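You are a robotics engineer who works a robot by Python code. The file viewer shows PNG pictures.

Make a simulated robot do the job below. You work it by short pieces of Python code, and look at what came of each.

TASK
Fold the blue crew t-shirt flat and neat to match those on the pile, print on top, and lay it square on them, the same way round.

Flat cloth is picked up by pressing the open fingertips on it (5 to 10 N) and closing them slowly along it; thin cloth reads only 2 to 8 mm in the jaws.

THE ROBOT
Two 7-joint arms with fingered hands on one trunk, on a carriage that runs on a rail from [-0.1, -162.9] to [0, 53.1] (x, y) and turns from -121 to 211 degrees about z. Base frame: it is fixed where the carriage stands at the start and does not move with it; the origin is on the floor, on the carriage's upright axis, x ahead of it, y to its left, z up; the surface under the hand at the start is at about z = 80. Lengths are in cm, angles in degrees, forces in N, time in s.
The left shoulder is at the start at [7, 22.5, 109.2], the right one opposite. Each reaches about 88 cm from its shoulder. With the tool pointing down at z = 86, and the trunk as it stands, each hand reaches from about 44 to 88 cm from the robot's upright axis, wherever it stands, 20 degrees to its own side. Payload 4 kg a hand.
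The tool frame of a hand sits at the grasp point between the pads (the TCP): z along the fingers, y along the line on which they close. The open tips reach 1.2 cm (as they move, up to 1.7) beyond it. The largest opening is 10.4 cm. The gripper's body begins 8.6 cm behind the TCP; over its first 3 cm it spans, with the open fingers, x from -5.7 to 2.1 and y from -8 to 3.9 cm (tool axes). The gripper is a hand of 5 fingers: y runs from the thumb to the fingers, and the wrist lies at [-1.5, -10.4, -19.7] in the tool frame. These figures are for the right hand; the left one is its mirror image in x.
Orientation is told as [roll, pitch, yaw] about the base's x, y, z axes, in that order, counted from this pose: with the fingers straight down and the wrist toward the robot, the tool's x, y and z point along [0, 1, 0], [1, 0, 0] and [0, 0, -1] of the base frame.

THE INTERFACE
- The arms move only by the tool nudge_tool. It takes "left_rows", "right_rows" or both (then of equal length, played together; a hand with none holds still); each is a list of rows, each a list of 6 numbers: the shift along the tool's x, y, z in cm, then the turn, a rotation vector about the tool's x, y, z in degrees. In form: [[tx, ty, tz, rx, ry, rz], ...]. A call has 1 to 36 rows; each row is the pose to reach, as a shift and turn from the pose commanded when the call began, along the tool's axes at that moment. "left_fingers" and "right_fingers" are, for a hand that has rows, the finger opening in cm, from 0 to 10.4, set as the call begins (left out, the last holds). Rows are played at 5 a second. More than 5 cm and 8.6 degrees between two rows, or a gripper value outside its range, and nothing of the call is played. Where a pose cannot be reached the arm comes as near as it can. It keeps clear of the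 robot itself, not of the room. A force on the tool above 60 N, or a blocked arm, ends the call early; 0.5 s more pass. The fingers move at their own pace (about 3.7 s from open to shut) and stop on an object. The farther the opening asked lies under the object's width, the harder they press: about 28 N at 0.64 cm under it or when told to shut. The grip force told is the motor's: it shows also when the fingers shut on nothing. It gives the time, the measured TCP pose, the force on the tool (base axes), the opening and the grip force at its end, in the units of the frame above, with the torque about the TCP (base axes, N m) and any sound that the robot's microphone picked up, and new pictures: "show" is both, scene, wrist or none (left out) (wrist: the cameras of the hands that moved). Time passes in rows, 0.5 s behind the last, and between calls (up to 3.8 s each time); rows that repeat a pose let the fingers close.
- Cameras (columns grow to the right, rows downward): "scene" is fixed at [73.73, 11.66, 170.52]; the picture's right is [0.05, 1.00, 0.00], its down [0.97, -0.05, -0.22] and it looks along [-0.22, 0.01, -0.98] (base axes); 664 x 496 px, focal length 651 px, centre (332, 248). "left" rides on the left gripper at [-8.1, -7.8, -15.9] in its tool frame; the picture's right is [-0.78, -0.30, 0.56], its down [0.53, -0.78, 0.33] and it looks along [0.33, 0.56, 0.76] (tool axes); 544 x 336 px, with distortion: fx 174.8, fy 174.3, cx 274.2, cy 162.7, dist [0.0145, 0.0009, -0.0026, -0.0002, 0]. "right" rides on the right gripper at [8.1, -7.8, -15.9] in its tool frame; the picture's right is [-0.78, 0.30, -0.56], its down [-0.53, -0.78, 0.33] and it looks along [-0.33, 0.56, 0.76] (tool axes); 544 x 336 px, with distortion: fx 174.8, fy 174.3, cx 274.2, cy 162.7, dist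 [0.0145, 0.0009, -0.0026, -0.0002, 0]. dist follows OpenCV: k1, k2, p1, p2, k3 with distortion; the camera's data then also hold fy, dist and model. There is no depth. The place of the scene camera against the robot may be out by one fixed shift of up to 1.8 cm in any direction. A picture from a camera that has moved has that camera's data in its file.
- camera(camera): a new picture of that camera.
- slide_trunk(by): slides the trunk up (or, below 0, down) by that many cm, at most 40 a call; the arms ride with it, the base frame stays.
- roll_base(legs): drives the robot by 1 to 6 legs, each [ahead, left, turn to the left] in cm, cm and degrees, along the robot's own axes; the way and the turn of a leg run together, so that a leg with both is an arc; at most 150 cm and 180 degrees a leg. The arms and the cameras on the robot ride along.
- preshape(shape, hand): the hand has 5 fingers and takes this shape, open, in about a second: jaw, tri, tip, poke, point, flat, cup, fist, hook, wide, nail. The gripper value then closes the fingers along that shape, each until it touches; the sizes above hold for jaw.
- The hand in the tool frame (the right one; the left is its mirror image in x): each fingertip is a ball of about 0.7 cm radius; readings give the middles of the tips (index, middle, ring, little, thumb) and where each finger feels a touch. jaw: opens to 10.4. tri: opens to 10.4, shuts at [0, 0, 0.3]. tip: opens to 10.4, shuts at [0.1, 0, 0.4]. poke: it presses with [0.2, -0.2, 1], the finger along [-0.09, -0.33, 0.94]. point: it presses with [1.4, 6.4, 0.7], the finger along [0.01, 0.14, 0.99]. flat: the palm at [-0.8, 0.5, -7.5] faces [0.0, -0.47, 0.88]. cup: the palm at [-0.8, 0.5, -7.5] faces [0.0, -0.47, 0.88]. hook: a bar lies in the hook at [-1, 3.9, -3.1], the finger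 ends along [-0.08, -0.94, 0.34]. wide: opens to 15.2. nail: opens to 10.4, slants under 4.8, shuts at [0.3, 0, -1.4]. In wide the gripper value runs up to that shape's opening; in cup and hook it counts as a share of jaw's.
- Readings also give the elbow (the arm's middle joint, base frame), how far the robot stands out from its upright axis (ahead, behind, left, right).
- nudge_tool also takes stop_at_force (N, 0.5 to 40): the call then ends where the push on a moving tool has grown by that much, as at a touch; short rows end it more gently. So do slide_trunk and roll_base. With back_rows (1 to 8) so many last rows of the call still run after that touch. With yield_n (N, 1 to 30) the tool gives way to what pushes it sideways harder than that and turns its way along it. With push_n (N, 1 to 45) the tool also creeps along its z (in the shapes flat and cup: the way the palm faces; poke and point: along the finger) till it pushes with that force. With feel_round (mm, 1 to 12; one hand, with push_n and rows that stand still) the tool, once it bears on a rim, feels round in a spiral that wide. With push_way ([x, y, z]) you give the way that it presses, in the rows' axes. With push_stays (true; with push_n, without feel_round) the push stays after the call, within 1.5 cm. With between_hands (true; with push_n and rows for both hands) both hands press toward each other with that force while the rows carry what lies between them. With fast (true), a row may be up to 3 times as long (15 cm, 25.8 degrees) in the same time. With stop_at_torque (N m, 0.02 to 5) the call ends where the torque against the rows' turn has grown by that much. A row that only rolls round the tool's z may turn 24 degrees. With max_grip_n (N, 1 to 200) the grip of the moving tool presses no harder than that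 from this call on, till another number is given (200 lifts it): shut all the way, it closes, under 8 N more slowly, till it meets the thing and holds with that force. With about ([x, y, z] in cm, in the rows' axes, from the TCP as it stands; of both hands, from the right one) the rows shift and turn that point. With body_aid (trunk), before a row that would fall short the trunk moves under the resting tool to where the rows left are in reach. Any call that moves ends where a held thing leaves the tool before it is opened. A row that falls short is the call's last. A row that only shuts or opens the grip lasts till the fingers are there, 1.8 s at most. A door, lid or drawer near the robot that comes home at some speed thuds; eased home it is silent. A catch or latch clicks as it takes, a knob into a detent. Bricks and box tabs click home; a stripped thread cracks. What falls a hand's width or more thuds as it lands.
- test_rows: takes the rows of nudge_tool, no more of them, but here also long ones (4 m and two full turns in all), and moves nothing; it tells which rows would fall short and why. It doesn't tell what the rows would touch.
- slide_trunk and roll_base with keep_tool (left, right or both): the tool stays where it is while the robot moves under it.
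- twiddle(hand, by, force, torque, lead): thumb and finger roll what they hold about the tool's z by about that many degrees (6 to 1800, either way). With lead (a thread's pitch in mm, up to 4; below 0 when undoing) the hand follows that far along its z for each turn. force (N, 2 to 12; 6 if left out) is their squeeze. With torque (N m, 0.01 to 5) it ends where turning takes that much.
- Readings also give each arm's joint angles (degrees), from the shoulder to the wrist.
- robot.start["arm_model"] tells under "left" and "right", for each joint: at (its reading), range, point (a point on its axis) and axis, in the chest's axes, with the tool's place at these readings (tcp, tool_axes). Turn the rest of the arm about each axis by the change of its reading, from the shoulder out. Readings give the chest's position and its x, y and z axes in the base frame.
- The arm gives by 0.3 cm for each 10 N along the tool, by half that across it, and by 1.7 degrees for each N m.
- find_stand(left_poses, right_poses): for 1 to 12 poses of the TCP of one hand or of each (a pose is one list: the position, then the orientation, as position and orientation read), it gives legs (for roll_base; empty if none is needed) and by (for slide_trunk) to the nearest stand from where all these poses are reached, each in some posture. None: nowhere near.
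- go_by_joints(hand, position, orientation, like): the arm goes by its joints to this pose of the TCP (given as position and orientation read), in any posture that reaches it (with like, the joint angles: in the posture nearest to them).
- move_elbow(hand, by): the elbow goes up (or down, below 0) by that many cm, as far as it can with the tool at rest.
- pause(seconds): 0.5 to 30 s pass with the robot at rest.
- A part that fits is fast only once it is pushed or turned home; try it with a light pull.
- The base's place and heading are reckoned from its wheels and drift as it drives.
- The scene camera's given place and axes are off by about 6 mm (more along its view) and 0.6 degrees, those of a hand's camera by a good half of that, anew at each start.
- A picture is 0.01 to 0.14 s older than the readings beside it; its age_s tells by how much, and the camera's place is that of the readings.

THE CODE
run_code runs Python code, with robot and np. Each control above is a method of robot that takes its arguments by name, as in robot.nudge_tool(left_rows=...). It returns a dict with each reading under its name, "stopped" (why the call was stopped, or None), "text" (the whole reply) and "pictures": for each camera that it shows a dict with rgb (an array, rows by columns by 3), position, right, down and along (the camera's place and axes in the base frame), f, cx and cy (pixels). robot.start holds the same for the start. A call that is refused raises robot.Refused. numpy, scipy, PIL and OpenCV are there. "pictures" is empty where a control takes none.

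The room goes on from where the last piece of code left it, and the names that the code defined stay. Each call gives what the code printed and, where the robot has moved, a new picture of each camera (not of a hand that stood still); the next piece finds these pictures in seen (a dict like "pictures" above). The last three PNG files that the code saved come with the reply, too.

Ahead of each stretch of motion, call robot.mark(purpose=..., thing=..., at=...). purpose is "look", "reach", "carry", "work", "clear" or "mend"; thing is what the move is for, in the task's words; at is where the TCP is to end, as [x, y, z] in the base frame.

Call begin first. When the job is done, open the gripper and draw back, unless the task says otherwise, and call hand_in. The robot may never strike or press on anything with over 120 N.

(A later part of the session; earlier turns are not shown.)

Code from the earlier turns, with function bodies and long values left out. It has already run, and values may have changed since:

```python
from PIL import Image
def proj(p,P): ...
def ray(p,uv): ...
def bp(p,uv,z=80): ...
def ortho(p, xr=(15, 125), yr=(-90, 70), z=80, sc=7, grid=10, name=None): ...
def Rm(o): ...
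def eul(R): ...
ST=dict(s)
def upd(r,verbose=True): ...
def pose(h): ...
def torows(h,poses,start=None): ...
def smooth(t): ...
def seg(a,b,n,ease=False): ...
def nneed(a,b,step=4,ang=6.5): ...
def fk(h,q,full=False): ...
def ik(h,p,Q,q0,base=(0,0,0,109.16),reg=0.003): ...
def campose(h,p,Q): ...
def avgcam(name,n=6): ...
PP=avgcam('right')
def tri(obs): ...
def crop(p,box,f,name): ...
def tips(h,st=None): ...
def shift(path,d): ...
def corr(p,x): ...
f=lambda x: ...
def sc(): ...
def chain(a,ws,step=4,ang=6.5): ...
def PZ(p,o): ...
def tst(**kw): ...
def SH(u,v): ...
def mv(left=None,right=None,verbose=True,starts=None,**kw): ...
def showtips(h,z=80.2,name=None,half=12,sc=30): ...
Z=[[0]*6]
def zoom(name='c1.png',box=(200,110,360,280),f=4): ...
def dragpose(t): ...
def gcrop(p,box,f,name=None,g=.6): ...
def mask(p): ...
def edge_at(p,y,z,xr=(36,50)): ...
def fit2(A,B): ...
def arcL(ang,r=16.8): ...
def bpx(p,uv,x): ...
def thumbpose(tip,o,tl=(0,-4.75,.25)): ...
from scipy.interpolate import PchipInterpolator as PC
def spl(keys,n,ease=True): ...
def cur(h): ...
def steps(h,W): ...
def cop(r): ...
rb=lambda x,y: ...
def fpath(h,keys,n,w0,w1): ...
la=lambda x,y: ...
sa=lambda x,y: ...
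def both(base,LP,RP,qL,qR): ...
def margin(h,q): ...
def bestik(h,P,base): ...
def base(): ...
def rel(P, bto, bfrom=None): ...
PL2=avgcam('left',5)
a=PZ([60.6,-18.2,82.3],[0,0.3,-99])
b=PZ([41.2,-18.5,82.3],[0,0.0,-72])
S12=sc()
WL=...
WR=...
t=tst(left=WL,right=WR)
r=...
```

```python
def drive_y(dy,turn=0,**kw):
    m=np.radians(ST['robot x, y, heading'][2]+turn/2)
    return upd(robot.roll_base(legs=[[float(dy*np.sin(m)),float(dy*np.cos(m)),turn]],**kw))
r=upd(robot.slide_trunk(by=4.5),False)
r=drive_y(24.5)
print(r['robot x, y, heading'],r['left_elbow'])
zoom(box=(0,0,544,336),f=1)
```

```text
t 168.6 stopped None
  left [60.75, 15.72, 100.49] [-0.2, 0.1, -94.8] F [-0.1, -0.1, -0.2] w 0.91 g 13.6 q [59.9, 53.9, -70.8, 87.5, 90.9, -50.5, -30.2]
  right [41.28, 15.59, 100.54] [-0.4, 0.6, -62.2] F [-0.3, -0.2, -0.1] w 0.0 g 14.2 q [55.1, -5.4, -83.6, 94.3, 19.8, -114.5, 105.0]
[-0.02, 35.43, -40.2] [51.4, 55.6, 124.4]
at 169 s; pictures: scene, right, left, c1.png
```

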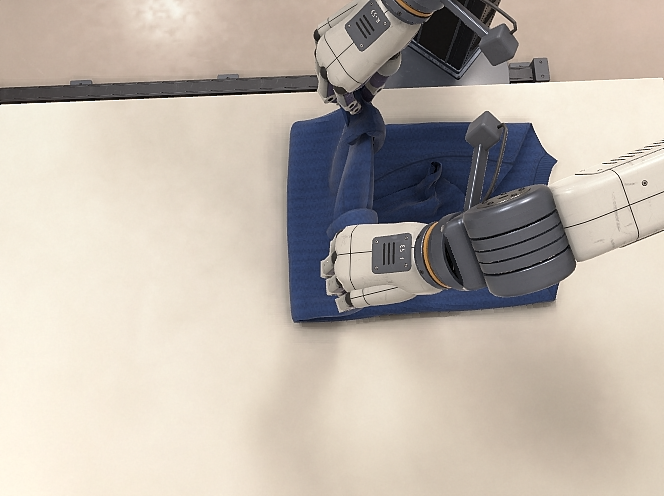

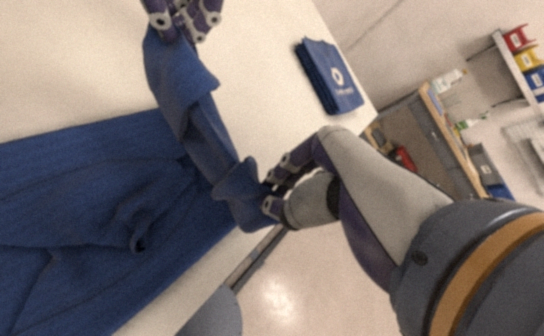

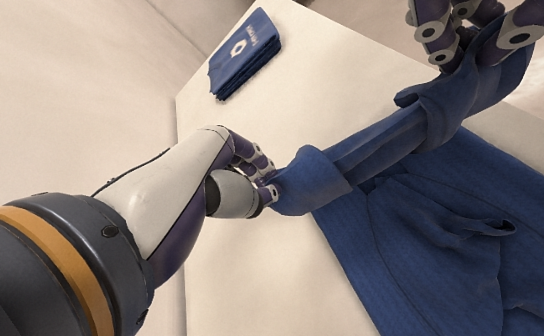

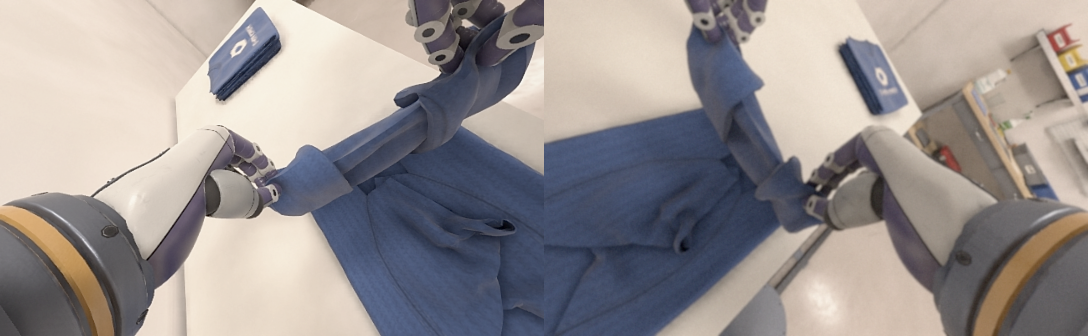

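```python
r=drive_y(15,keep_tool='both');print(r['robot x, y, heading'],r['left_elbow'],r['right_elbow'])
WL=spl([(0,*cur('left')),(.5,[60.5,26,92.8],[0,-8,-94]),(1,[60.3,34.5,85.2],[0,-15,-92])],14)
WR=spl([(0,*cur('right')),(.5,[41,25.3,92.8],[0,-8,-62]),(1,[40.8,33.2,85.2],[0,-15,-60])],14)
t=tst(left=WL,right=WR);print(t)
if 'every' in t: r=mv(WL,WR)
S13=sc();ortho(S13,xr=(28,72),yr=(-5,55),z=82,sc=18,grid=5,name='c2.png');
```

```text
t 172.8 stopped None
  left [60.78, 15.99, 100.48] [-0.2, 0.1, -94.7] F [0.1, 0.0, -0.1] w 0.91 g 14.2 q [66.4, 28.7, -71.2, 62.4, 86.3, -53.3, -30.0]
  right [41.34, 15.82, 100.57] [-0.4, 0.6, -62.2] F [-0.1, 0.2, -0.3] w 0.0 g 14.3 q [58.4, 12.6, -77.9, 96.7, 23.1, -102.6, 94.2]
[-0.03, 50.26, -40.3] [51.1, 55.8, 122.9] [9.4, 5.7, 117.4]
every row is in reach
t 176.7 stopped None
  left [60.33, 34.56, 85.23] [0.1, -14.9, -92.1] F [0.5, -0.2, 0.0] w 0.91 g 14.0 q [29.5, 48.7, -52.6, 73.1, 112.0, -33.2, -71.4]
  right [40.81, 33.3, 85.17] [0.0, -14.9, -59.9] F [0.0, -0.5, 0.1] w 0.0 g 13.6 q [33.7, -10.2, -92.7, 73.2, -14.9, -99.8, 106.9]
at 177 s; pictures: scene, right, left, c2.png
```

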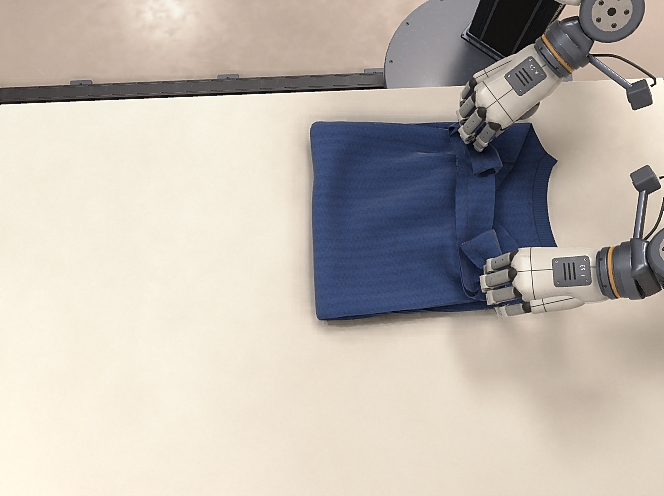

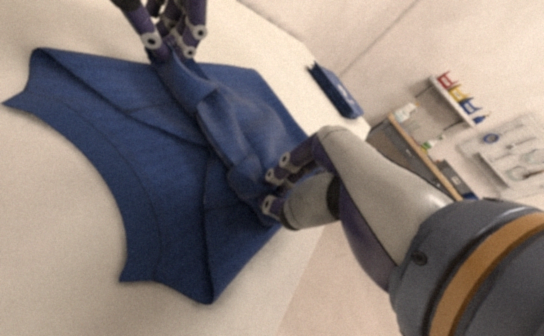

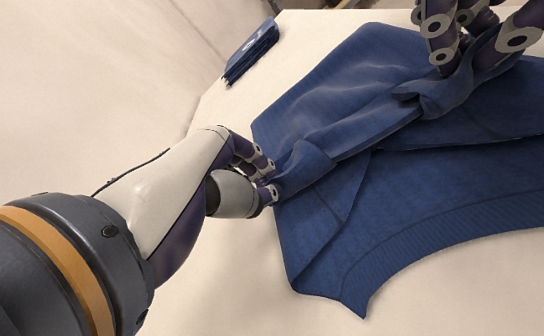

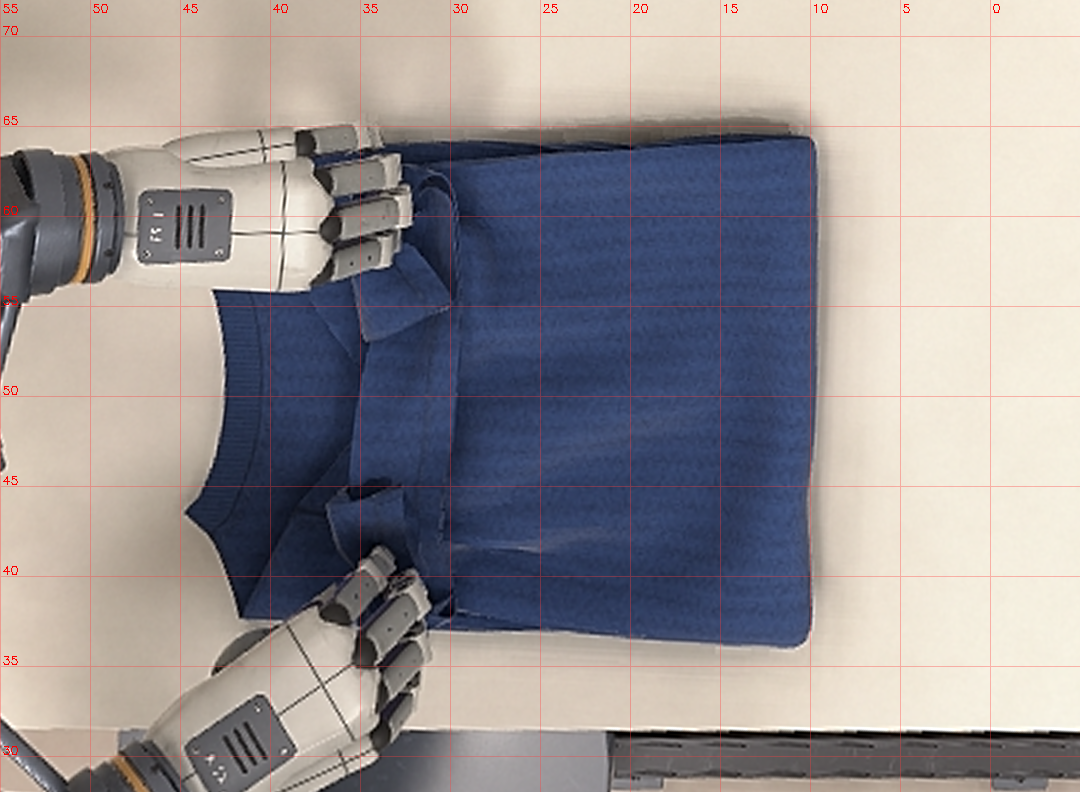

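```python
a=PZ([60.6,34.9,84.2],[0,-15,-92]);b=PZ([40.8,33.5,84.2],[0,-15,-60])
r=mv(seg(pose('left'),a,2),seg(pose('right'),b,2),verbose=False)
robot.mark(purpose='clear',thing='blue t-shirt, hem let go',at=[60.6,34,90])
WL=spl([(0,a[0],[0,-15,-92]),(.5,[60.6,35.2,84.6],[0,-8,-92]),(.75,[60.6,35,87],[0,-5,-92]),(1,[60.6,33.5,90.5],[0,-3,-93])],12,False)
WR=spl([(0,b[0],[0,-15,-60]),(.5,[40.7,33.7,84.6],[0,-8,-60]),(.75,[40.7,33.5,87],[0,-6,-60]),(1,[40.7,31.5,90.5],[0,-5,-62])],12,False)
t=tst(left=WL,right=WR);print(t)
if 'every' in t: r=mv(WL,WR,left_fingers=4,right_fingers=4)
S13=sc();ortho(S13,xr=(28,72),yr=(-5,55),z=82,sc=18,grid=5,name='c2.png');zoom(box=(120,20,500,320),f=2)
```

```text
every row is in reach
t 180.8 stopped None
  left [60.66, 33.48, 90.59] [0.2, -3.3, -92.6] F [0.1, 0.0, -0.1] w 3.86 g 0.0 q [44.9, 52.5, -65.7, 81.5, 92.0, -39.2, -41.1]
  right [40.61, 31.52, 90.51] [0.2, -5.2, -62.1] F [-0.1, -0.3, -0.1] w 3.97 g 0.0 q [38.9, -6.0, -85.1, 85.2, -2.9, -105.4, 101.7]
at 181 s; pictures: scene, right, left, c2.png, c1.png
```

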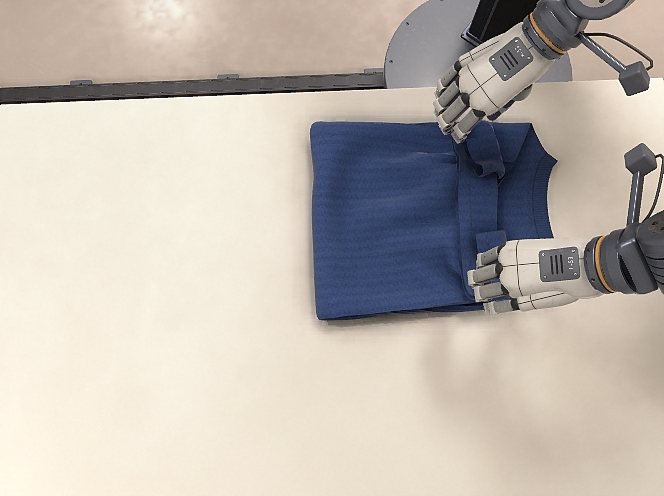

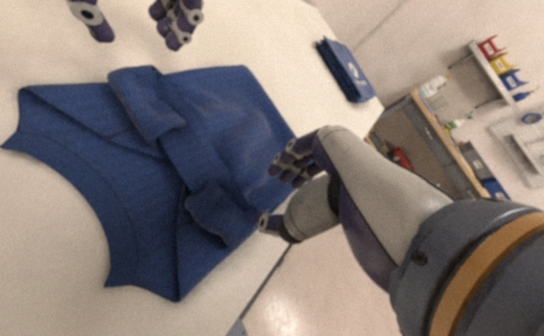

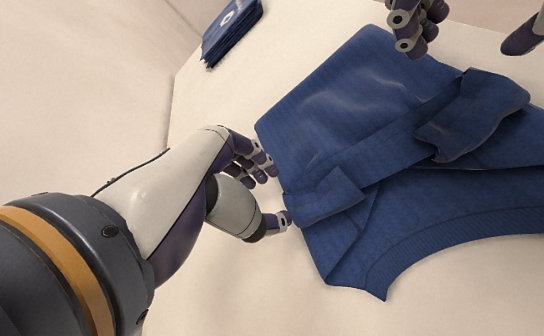

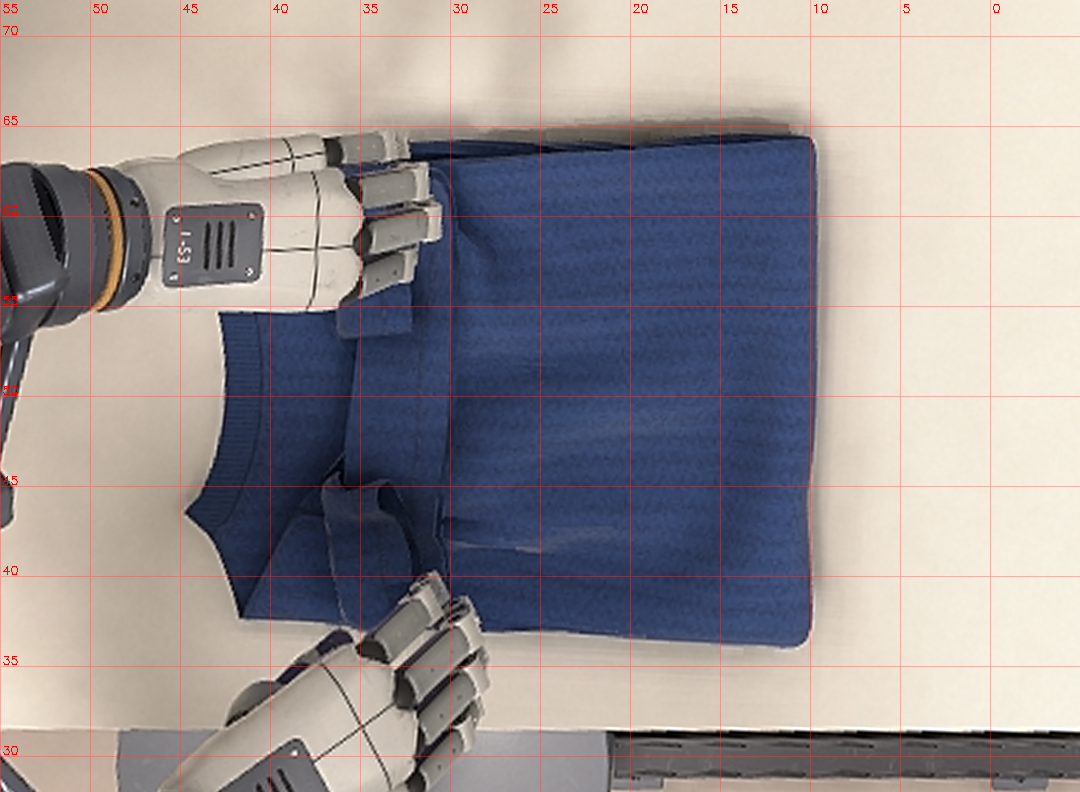

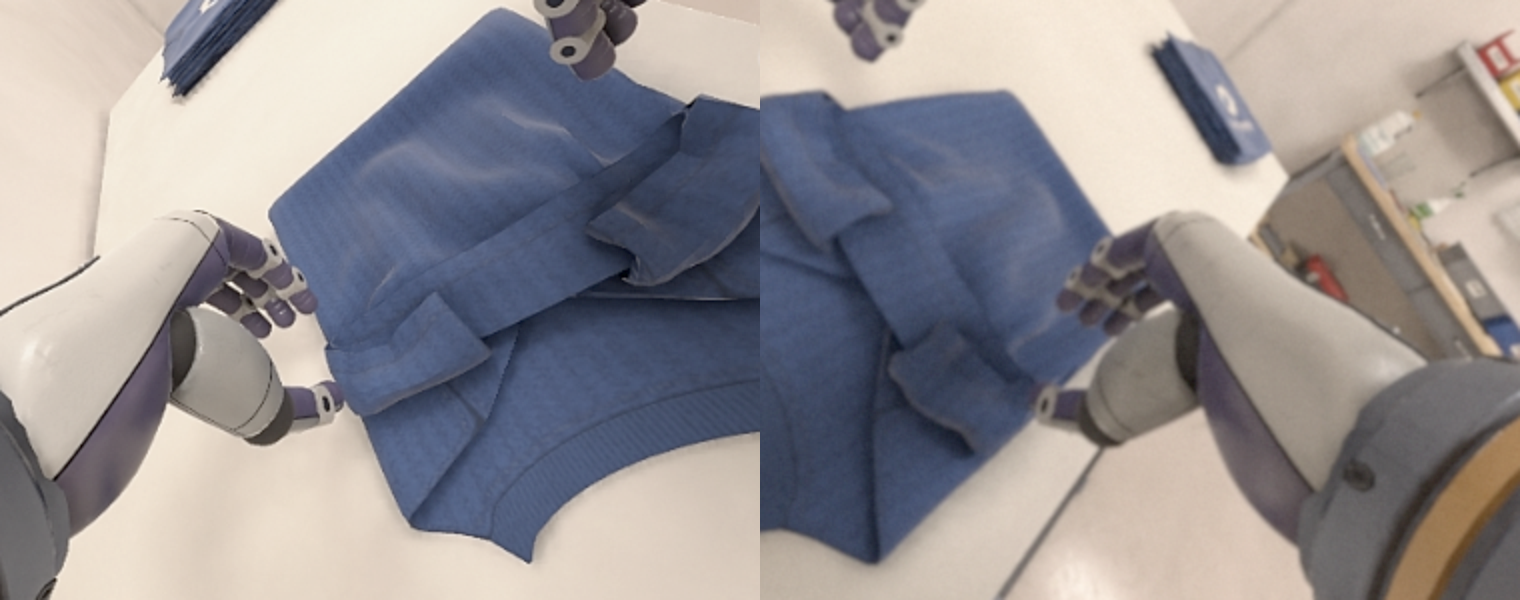

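```python
A=avgcam('left',6);B=avgcam('right',6)
gcrop(PL2,(170,0,320,150),7,'c1.png')
o1=ortho(PP,xr=(35,85),yr=(-78,-34),z=85,sc=14,grid=5);o2=ortho(PL2,xr=(35,85),yr=(-78,-34),z=85,sc=14,grid=5)
Image.fromarray(np.hstack([o1,o2])).save('c2.png')
print('fold corner near',tri([(A,(370,24.5)),(S13,(312,124))]))
print('fold corner far',tri([(A,(255,125)),(S13,(316,318))]))
o1=ortho(A,xr=(30,70),yr=(0,50),z=82.5,sc=14,grid=5);o2=ortho(S13,xr=(30,70),yr=(0,50),z=82.5,sc=14,grid=5)
Image.fromarray(np.hstack([o1,o2])).save('c3.png')
```

```text
fold corner near (array([36.13, 10.37, 82.27]), [array([-2. ,  2.4]), array([ 0.4, -2.7])])
fold corner far (array([64.09,  9.62, 81.99]), [array([-0.2,  0.4]), array([-0.3, -0.7])])
at 181 s; pictures: c1.png, c2.png, c3.png
```

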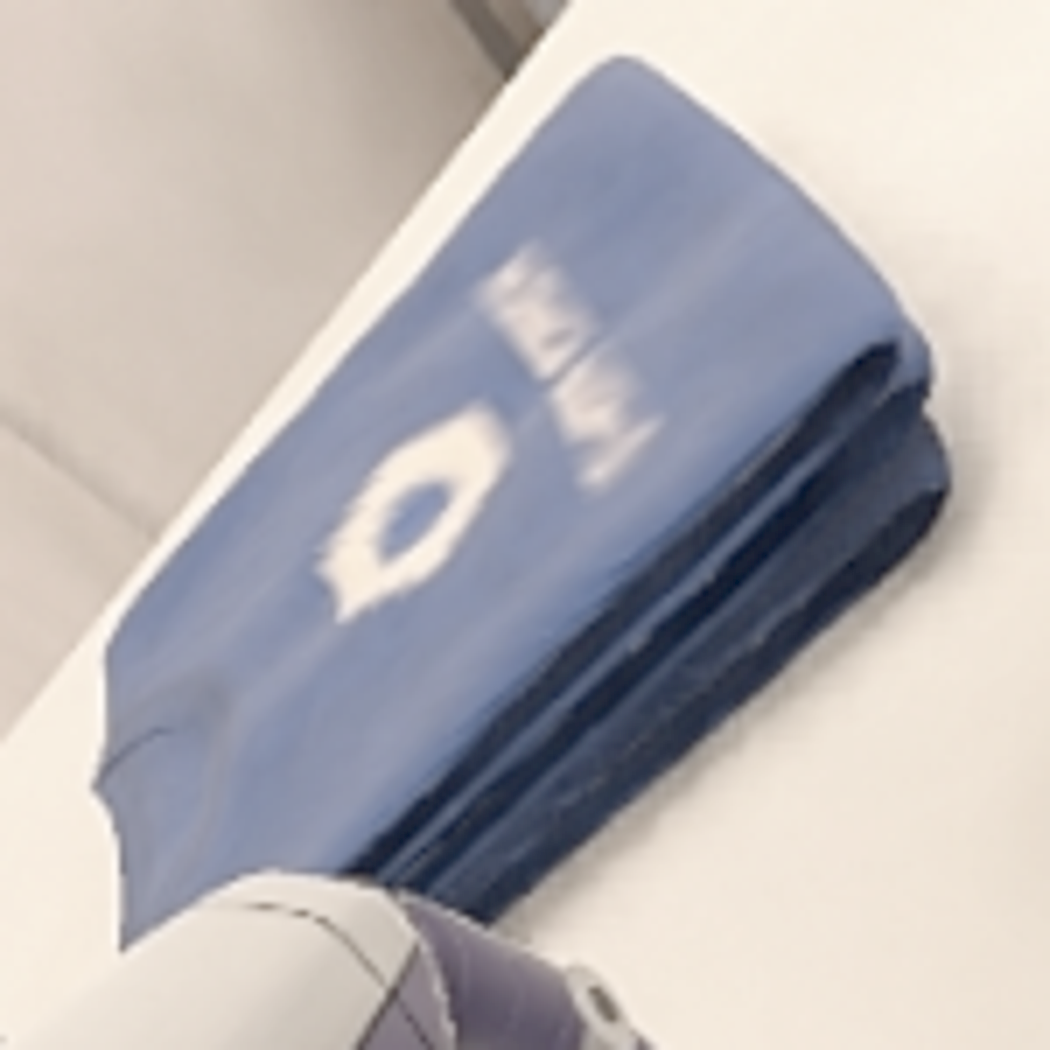

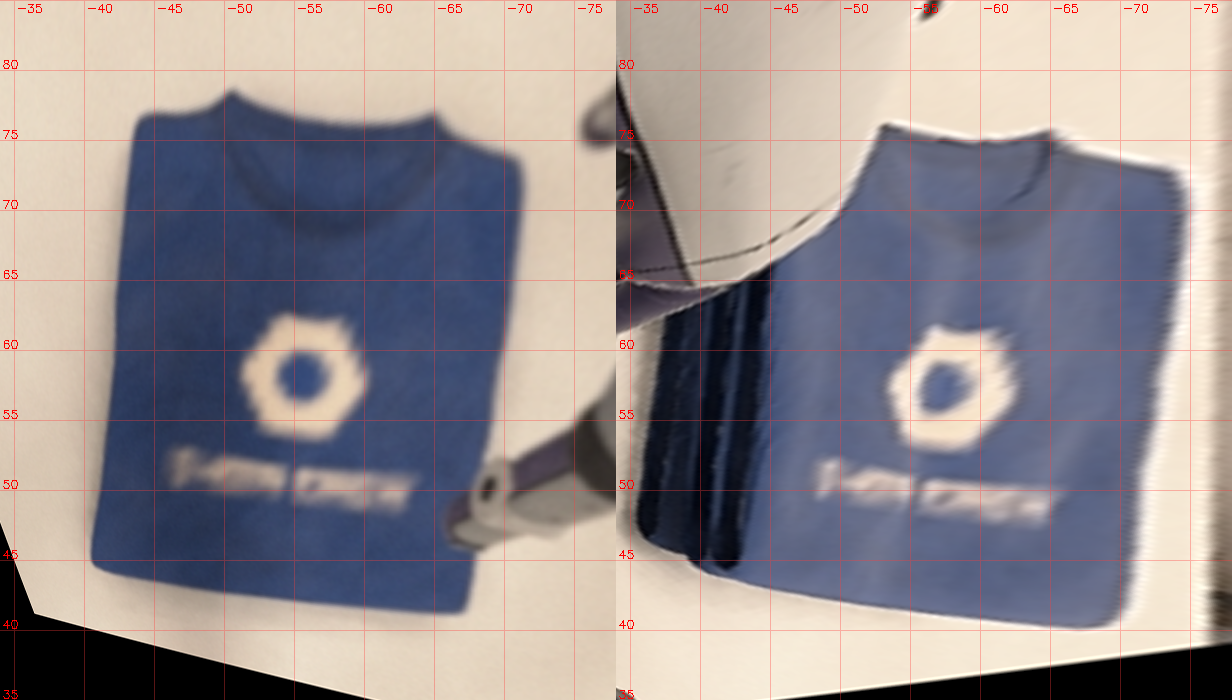

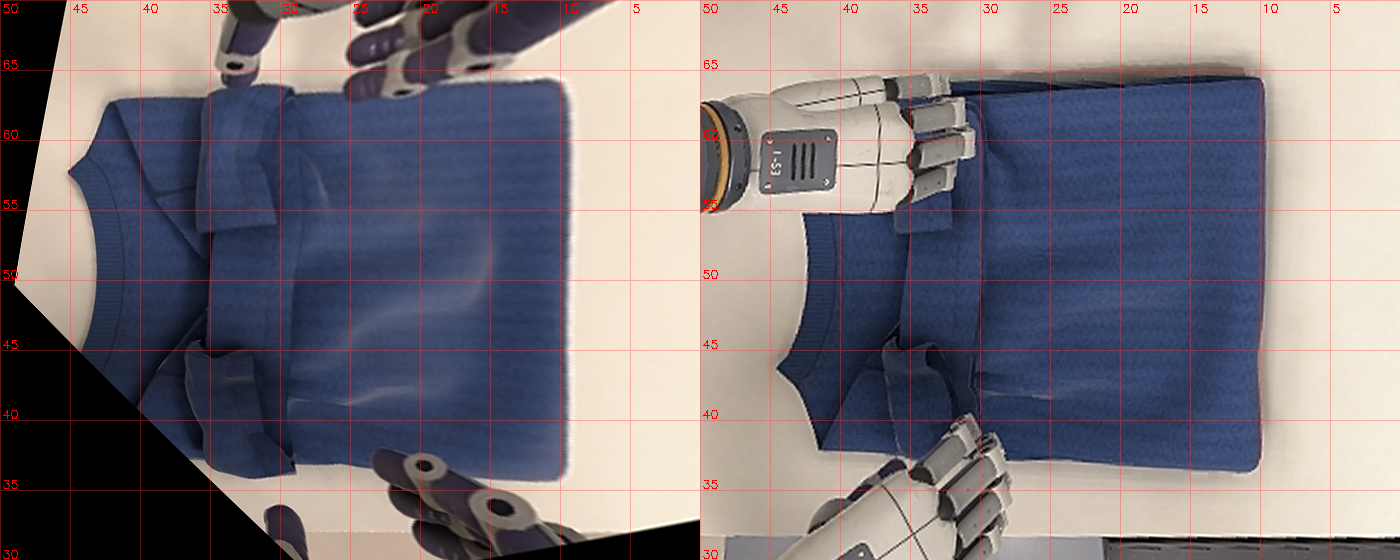

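```python
B3=(0,40,-40,base()[3])
def pair(c,yaw,pit,toe=7,half=10.2):
    n_=np.array([-np.sin(np.radians(yaw)),np.cos(np.radians(yaw)),0])
    return PZ(np.array(c)+half*n_,[0,pit,yaw-toe]),PZ(np.array(c)-half*n_,[0,pit,yaw+toe])
seq=[(PZ([60.6,11.5,86],[0,10,-93]),PZ([40.2,11.5,86],[0,10,-79])),(PZ([60.6,11.5,81.7],[0,10,-93]),PZ([40.2,11.5,81.7],[0,10,-79])),pair([50.4,12,90],-88,-5),pair([50,10,100],-76,-22),pair([48,5,108],-56,-32),pair([46,1.4,111.5],-40,-35)]
t=tst(left=[rel(x[0],B3) for x in seq],right=[rel(x[1],B3) for x in seq]);print(t)
if 'every' in t:
    robot.mark(purpose='reach',thing='blue t-shirt, folded edge',at=[60.6,11.5,81.7])
    r=drive_y(-10.2);print(r['robot x, y, heading'])
    r=mv(seg(pose('left'),seq[0][0],7,True),seg(pose('right'),seq[0][1],7,True),left_fingers=4.8,right_fingers=4.8)
    Image.fromarray(np.hstack([showtips('left',z=82),showtips('right',z=82)])).save('c2.png')
    S14=sc();ortho(S14,xr=(28,72),yr=(-5,55),z=82,sc=18,grid=5,name='c3.png')
```

```text
every row is in reach
t 182.4 stopped None
  left [60.66, 23.25, 90.59] [0.2, -3.3, -92.5] F [-0.1, -0.1, 0.0] w 3.86 g 0.0 q [44.9, 52.5, -65.6, 81.5, 92.1, -39.1, -41.2]
  right [40.66, 21.25, 90.45] [0.2, -5.2, -62.0] F [0.0, 0.0, -0.1] w 3.97 g 0.0 q [38.9, -6.0, -85.1, 85.0, -2.9, -105.4, 101.7]
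[-0.03, 40.36, -39.9]
t 184.3 stopped None
  left [60.65, 11.58, 86.06] [-0.1, 10.1, -93.0] F [0.0, 0.4, 0.0] w 4.72 g 0.1 q [56.5, 24.8, -73.0, 51.1, 80.9, -49.6, -35.2]
  right [40.22, 11.6, 86.06] [-0.2, 10.1, -79.2] F [-0.3, 0.2, 0.1] w 4.66 g 0.1 q [42.1, 2.6, -75.4, 77.5, 15.6, -96.8, 107.0]
at 184 s; pictures: scene, right, left, c2.png, c3.png
```

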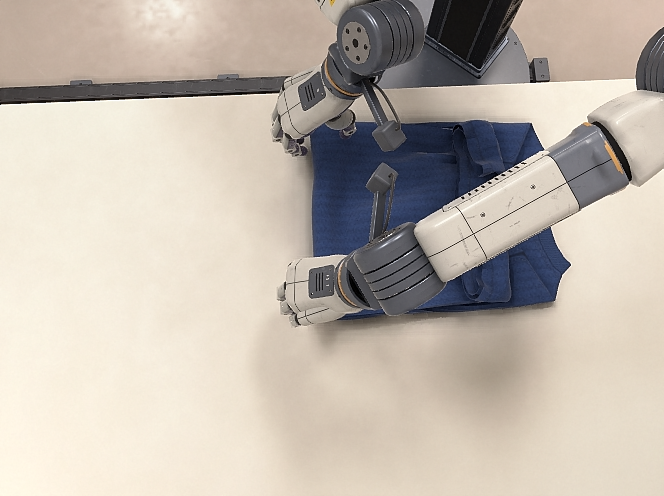

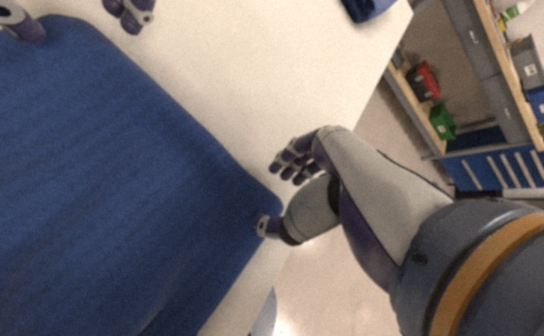

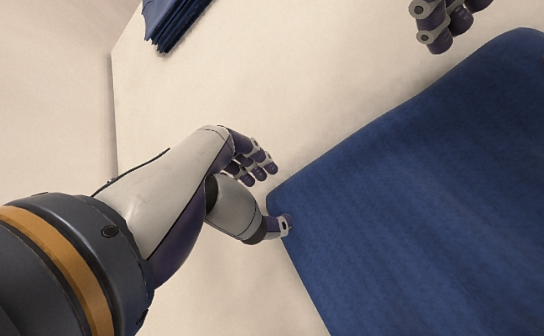

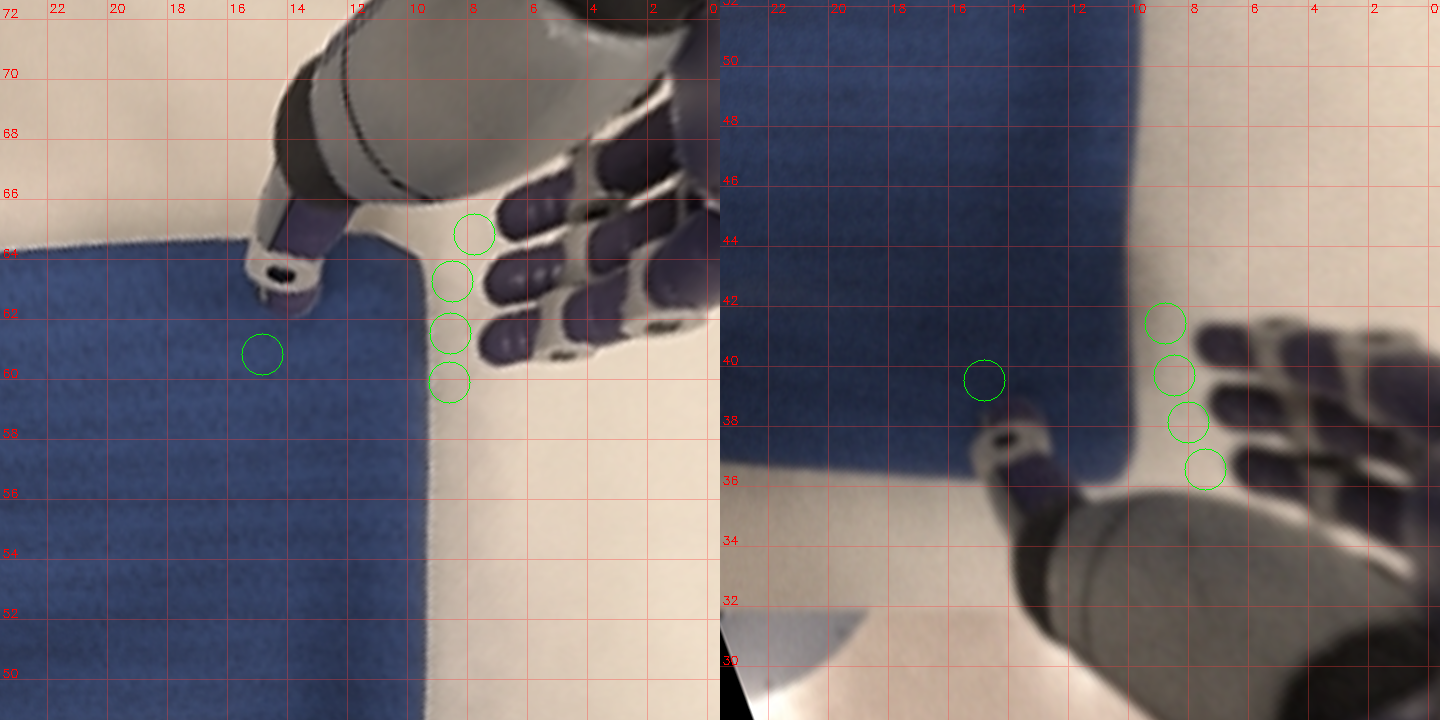

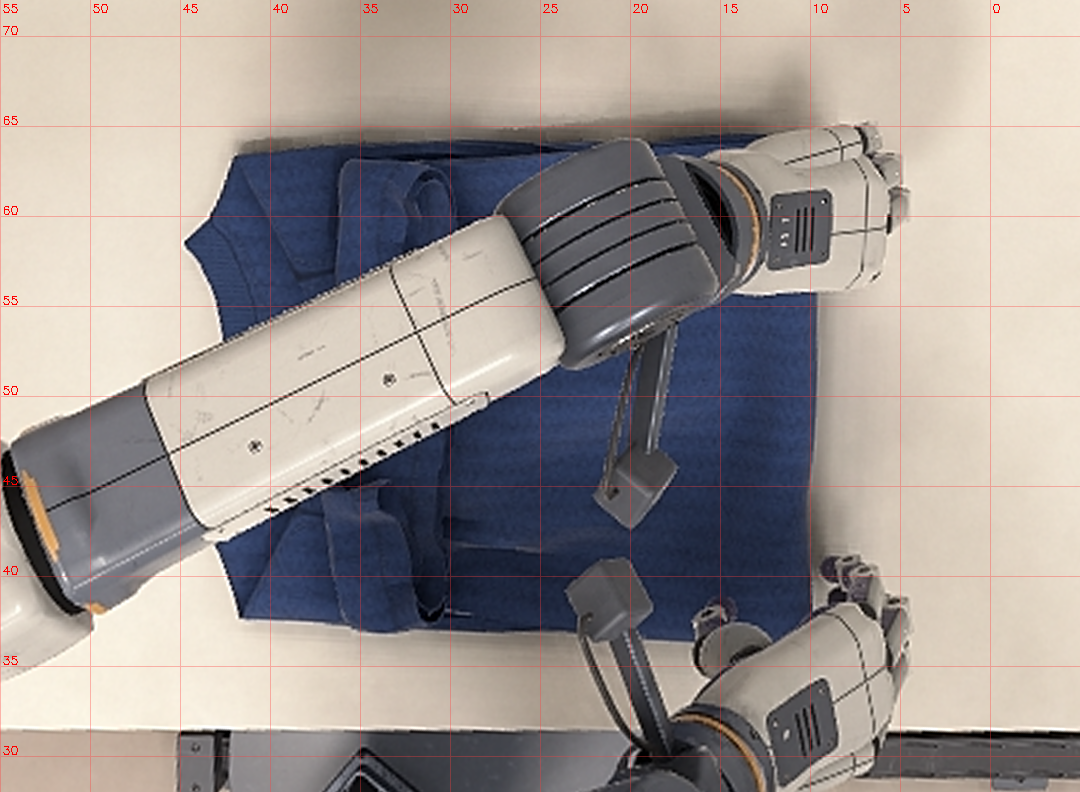

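```python
a=PZ([60.7,11.15,82.2],[0,10,-93]);b=PZ([40.4,11.55,82.2],[0,10,-79])
r=mv(seg(pose('left'),a,4,True),seg(pose('right'),b,4,True),verbose=False)
r=upd(robot.nudge_tool(left_rows=Z*4,right_rows=Z*4,push_n=5));cop(r)
r=upd(robot.nudge_tool(left_rows=Z*14,right_rows=Z*14,push_n=5,left_fingers=0,right_fingers=0,max_grip_n=7.5));cop(r)
zoom(box=(170,10,520,290),f=2)
S14=sc();ortho(S14,xr=(28,72),yr=(-5,55),z=82,sc=18,grid=5,name='c3.png');
```

```text
t 187.1 stopped None
  left [60.68, 11.23, 81.74] [0.0, 9.5, -92.8] F [0.7, -0.5, 4.9] w 4.77 g 0.0 q [53.7, 18.9, -70.5, 39.4, 83.2, -46.1, -44.3]
  right [40.42, 11.65, 81.74] [0.4, 9.6, -78.5] F [0.3, -0.7, 5.1] w 4.67 g 0.0 q [39.7, 1.0, -76.8, 70.2, 12.6, -89.6, 107.3]
   left centre of push [-0.3  2.2] [[-0.59, 3.13, 0.39], [1.04, 3.07, 0.37], [2.76, 3.02, 0.12], [4.37, 3.45, -1.2], [0.02, -3.24, 0.35]]
   right centre of push [0.9 2.4] [[0.68, 3.14, 0.4], [-1.09, 3.14, 0.46], [-2.72, 3.19, -0.05], [-4.36, 3.27, -1.18], [-0.06, -3.25, 0.28]]
t 192.3 stopped None
  left [60.64, 11.38, 81.66] [0.0, 9.9, -92.9] F [-0.5, 1.5, 5.5] w 0.1 g 7.2 q [53.8, 18.7, -70.6, 39.0, 83.0, -46.4, -44.3]
  right [40.47, 11.95, 81.66] [0.5, 10.1, -78.4] F [0.3, 1.2, 5.4] w 0.0 g 7.0 q [39.6, 0.7, -76.6, 69.8, 12.9, -89.4, 107.1]
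   left centre of push [ 0.3 -1.4] [[-0.74, 0.38, 0.58], [1.1, 0.25, 0.49], [2.82, 0.03, 0.11], [4.27, 0.19, -1.25], [-0.16, -2.11, 0.39]]
   right centre of push [ 0.7 -2.6] [[0.6, 0.14, 0.39], [-1.14, 0.05, 0.38], [-2.83, -0.02, 0.07], [-4.31, 0.22, -1.17], [-0.12, -2.11, 0.43]]
at 192 s; pictures: scene, right, left, c1.png, c3.png
```

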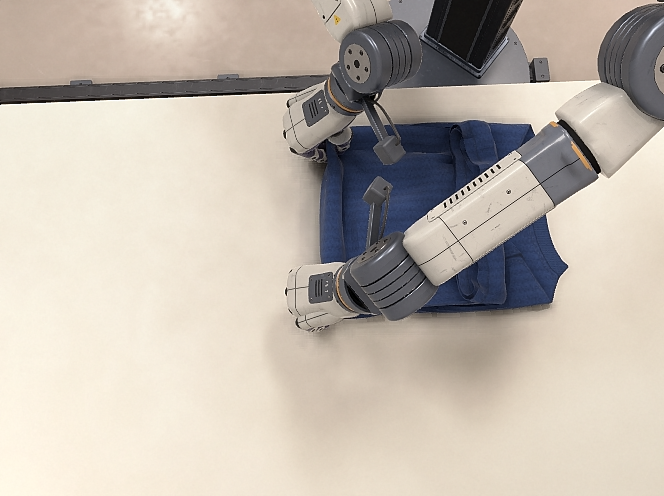

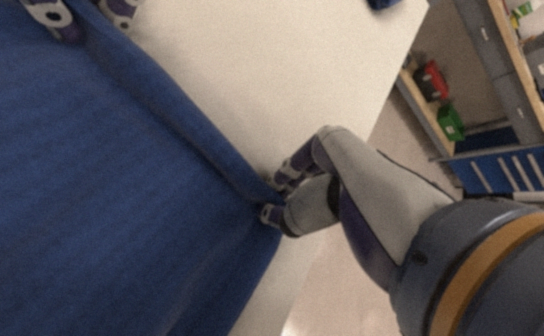

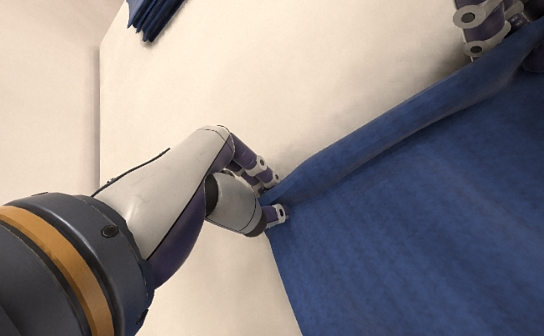

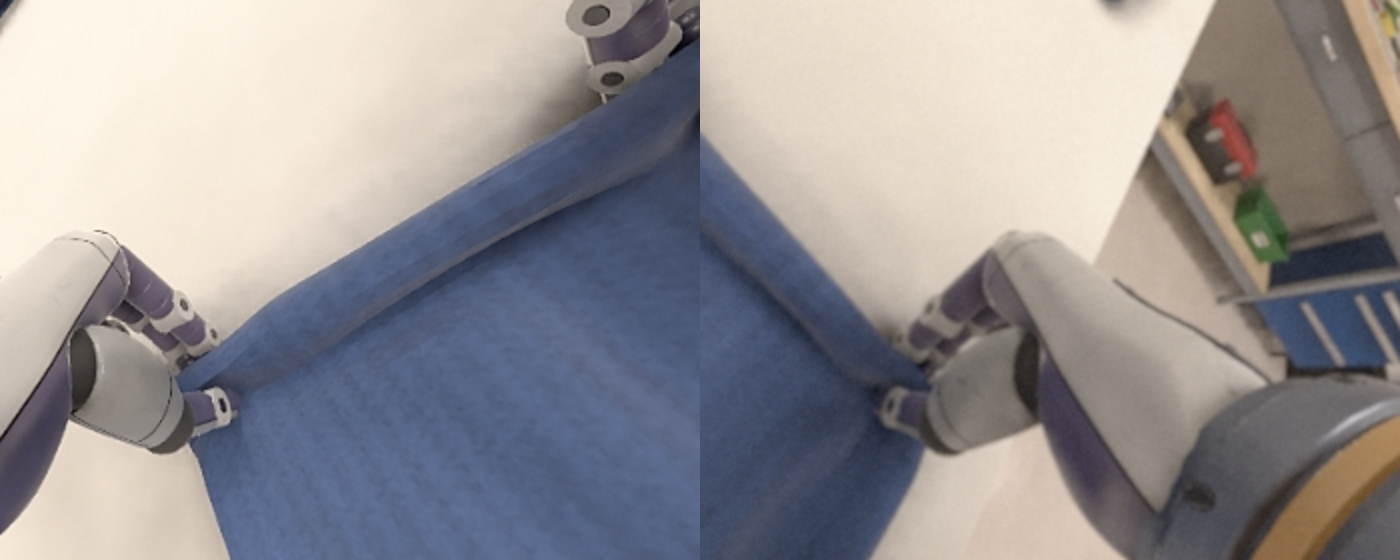

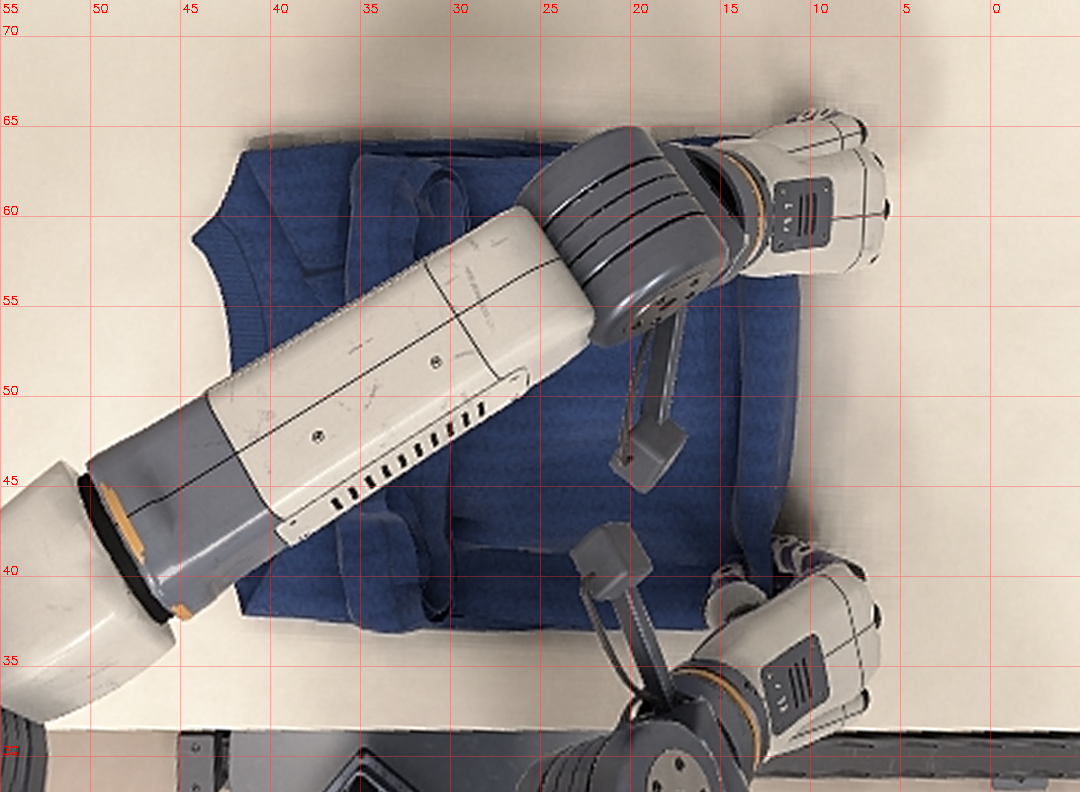

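```python
robot.mark(purpose='carry',thing='folded blue t-shirt, onto the pile',at=[46,-44.5,88])
a,b=PZ([60.6,13.5,92],[0,-8,-94]),PZ([40.4,14,92],[0,-8,-78])
WL=[pose('left')]*2+seg(pose('left'),a,8,True);WR=[pose('right')]*2+seg(pose('right'),b,8,True)
t=tst(left=WL,right=WR);print(t)
if 'every' in t: r=mv(WL,WR,max_grip_n=16)
print(r['left_fingertips'],r['right_fingertips'])
zoom(box=(100,10,544,336),f=2)
```

```text
every row is in reach
t 194.9 stopped None
  left [60.62, 13.51, 91.77] [0.0, -8.0, -94.3] F [-0.5, 0.2, -0.4] w 0.0 g 16.0 q [47.9, 38.5, -61.1, 70.2, 90.0, -42.0, -43.9]
  right [40.42, 13.82, 91.71] [-0.5, -8.2, -78.4] F [0.4, 0.3, -0.4] w 0.0 g 15.7 q [46.9, -3.1, -86.3, 81.9, 6.5, -112.1, 114.3]
[[-0.53, 0.24, 0.37], [1.06, 0.12, 0.48], [2.82, 0.03, 0.11], [4.27, 0.19, -1.25], [-0.29, -1.68, 0.43]] [[0.52, -0.11, 0.26], [-1.22, 0.21, 0.36], [-2.83, -0.02, 0.07], [-4.31, 0.22, -1.17], [-0.15, -1.88, 0.32]]
at 195 s; pictures: scene, right, left, c1.png
```

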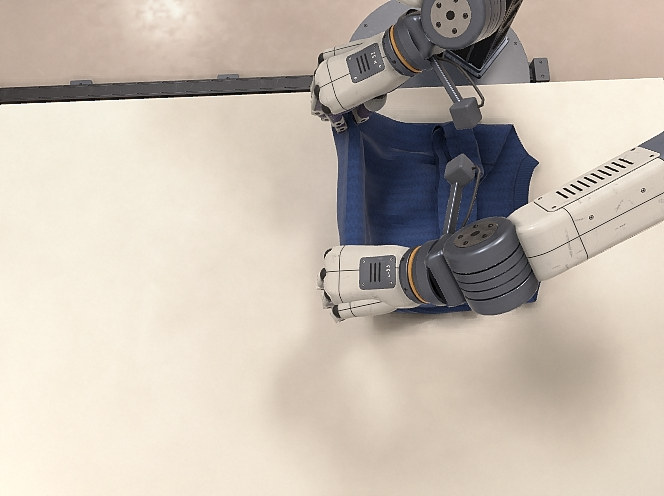

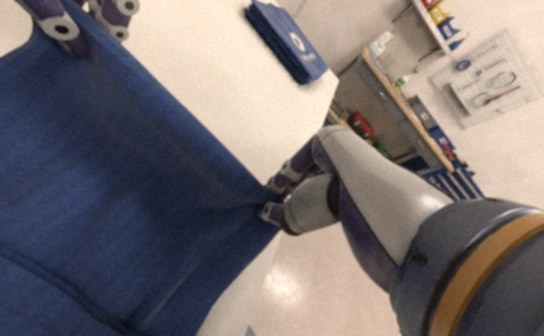

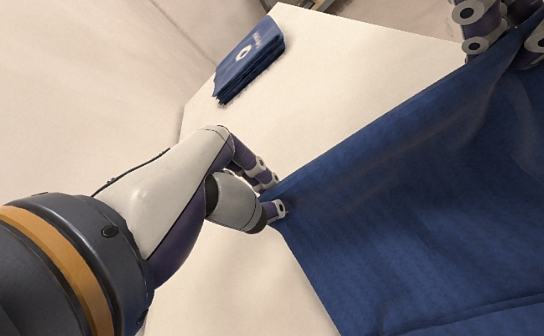

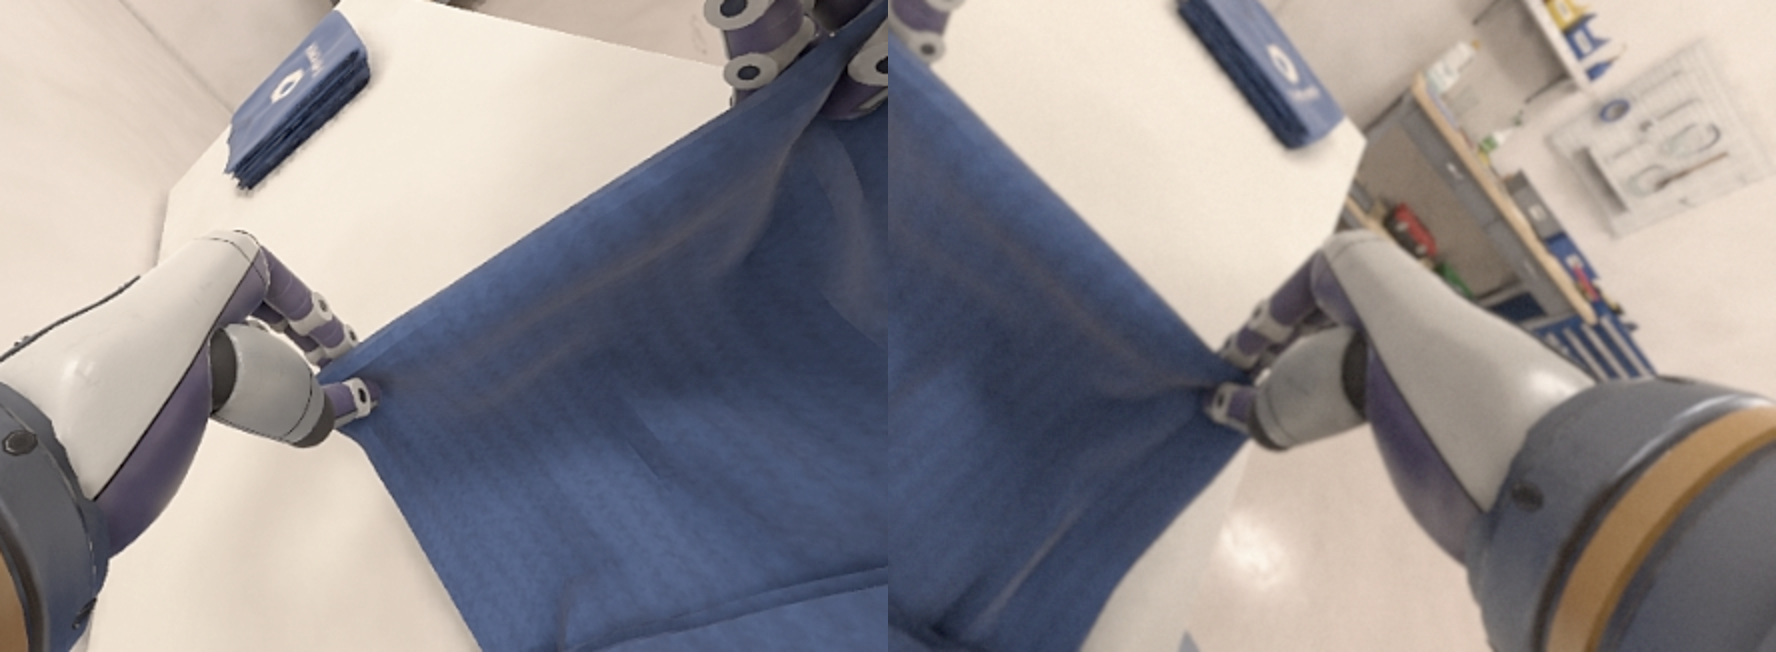

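```python
r=upd(robot.slide_trunk(by=9.5),False);print(base(),ST['trunk travel left (down, up)'])
def pairpath(keys,n,ease=True):
    ts=[k[0] for k in keys];X=np.array([list(k[1])+list(k[2:]) for k in keys],float);f=PC(ts,X);T=np.arange(1,n+1)/n
    if ease:T=.5*T+.5*smooth(T)
    P=[pair(x[:3],x[3],x[4],x[5],10.1) for x in f(T)];return [p[0] for p in P],[p[1] for p in P]
def curpair():
    a,b=pose('left')[0],pose('right')[0];d=a-b;yaw=np.degrees(np.arctan2(-d[0],d[1]))
    return (a+b)/2,yaw,(ST['left_orientation'][1]+ST['right_orientation'][1])/2,np.linalg.norm(d)
c,yw,pt,dd=curpair();print(c,yw,pt,dd)
f=PC([0,.35,.7,1],np.array([[*c,yw,pt,0],[50,11.5,110,-82,-22,.4],[48.5,6,117.5,-62,-32,.8],[46,1.4,121,-40,-35,1]]))
WL=[];WR=[]
oL=ST['left_orientation'][2]-yw;oR=ST['right_orientation'][2]-yw
T=np.arange(1,21)/20;T=.5*T+.5*smooth(T)
for x in f(T):
    l,r_=pair(x[:3],x[3],x[4],0,10.1)
    WL.append(PZ(l[0],[0,x[4],x[3]+oL+(-6-oL)*x[5]]));WR.append(PZ(r_[0],[0,x[4],x[3]+oR+(6-oR)*x[5]]))
t=tst(left=WL,right=WR);print(t,steps('left',WL),steps('right',WR))
if 'every' in t: r=mv(WL,WR)
print(r['left_fingertips'],r['right_fingertips'])
zoom(box=(0,0,544,336),f=2)
```

```text
(0.1, 40.02, np.float64(-39.99849779522692), 144.09) [-93.6, 0.4]
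[ 50.515  13.66  101.125] -90.90983167878807 -8.05 20.152543263816607
every row is in reach (np.float64(1.6), np.float64(4.1)) (np.float64(2.2), np.float64(3.9))
t 201.7 stopped None
  left [52.53, 9.11, 121.06] [0.0, -35.1, -45.8] F [0.3, -0.8, -0.8] w 0.0 g 15.9 q [24.2, 22.0, -35.4, 119.2, -9.5, -65.6, 40.7]
  right [39.44, -6.26, 121.11] [-0.1, -35.0, -34.1] F [0.5, 0.3, -0.8] w 0.0 g 15.5 q [98.1, 36.3, -124.1, 119.6, 1.4, -71.0, 114.8]
[[-0.53, 0.24, 0.37], [0.93, 0.23, 0.52], [2.82, 0.03, 0.11], [4.27, 0.19, -1.25], [-0.1, -1.77, 0.31]] [[0.52, -0.11, 0.26], [-1.22, 0.21, 0.36], [-2.83, -0.02, 0.07], [-4.31, 0.22, -1.17], [-0.05, -1.91, 0.45]]
at 203 s; pictures: scene, right, left
```

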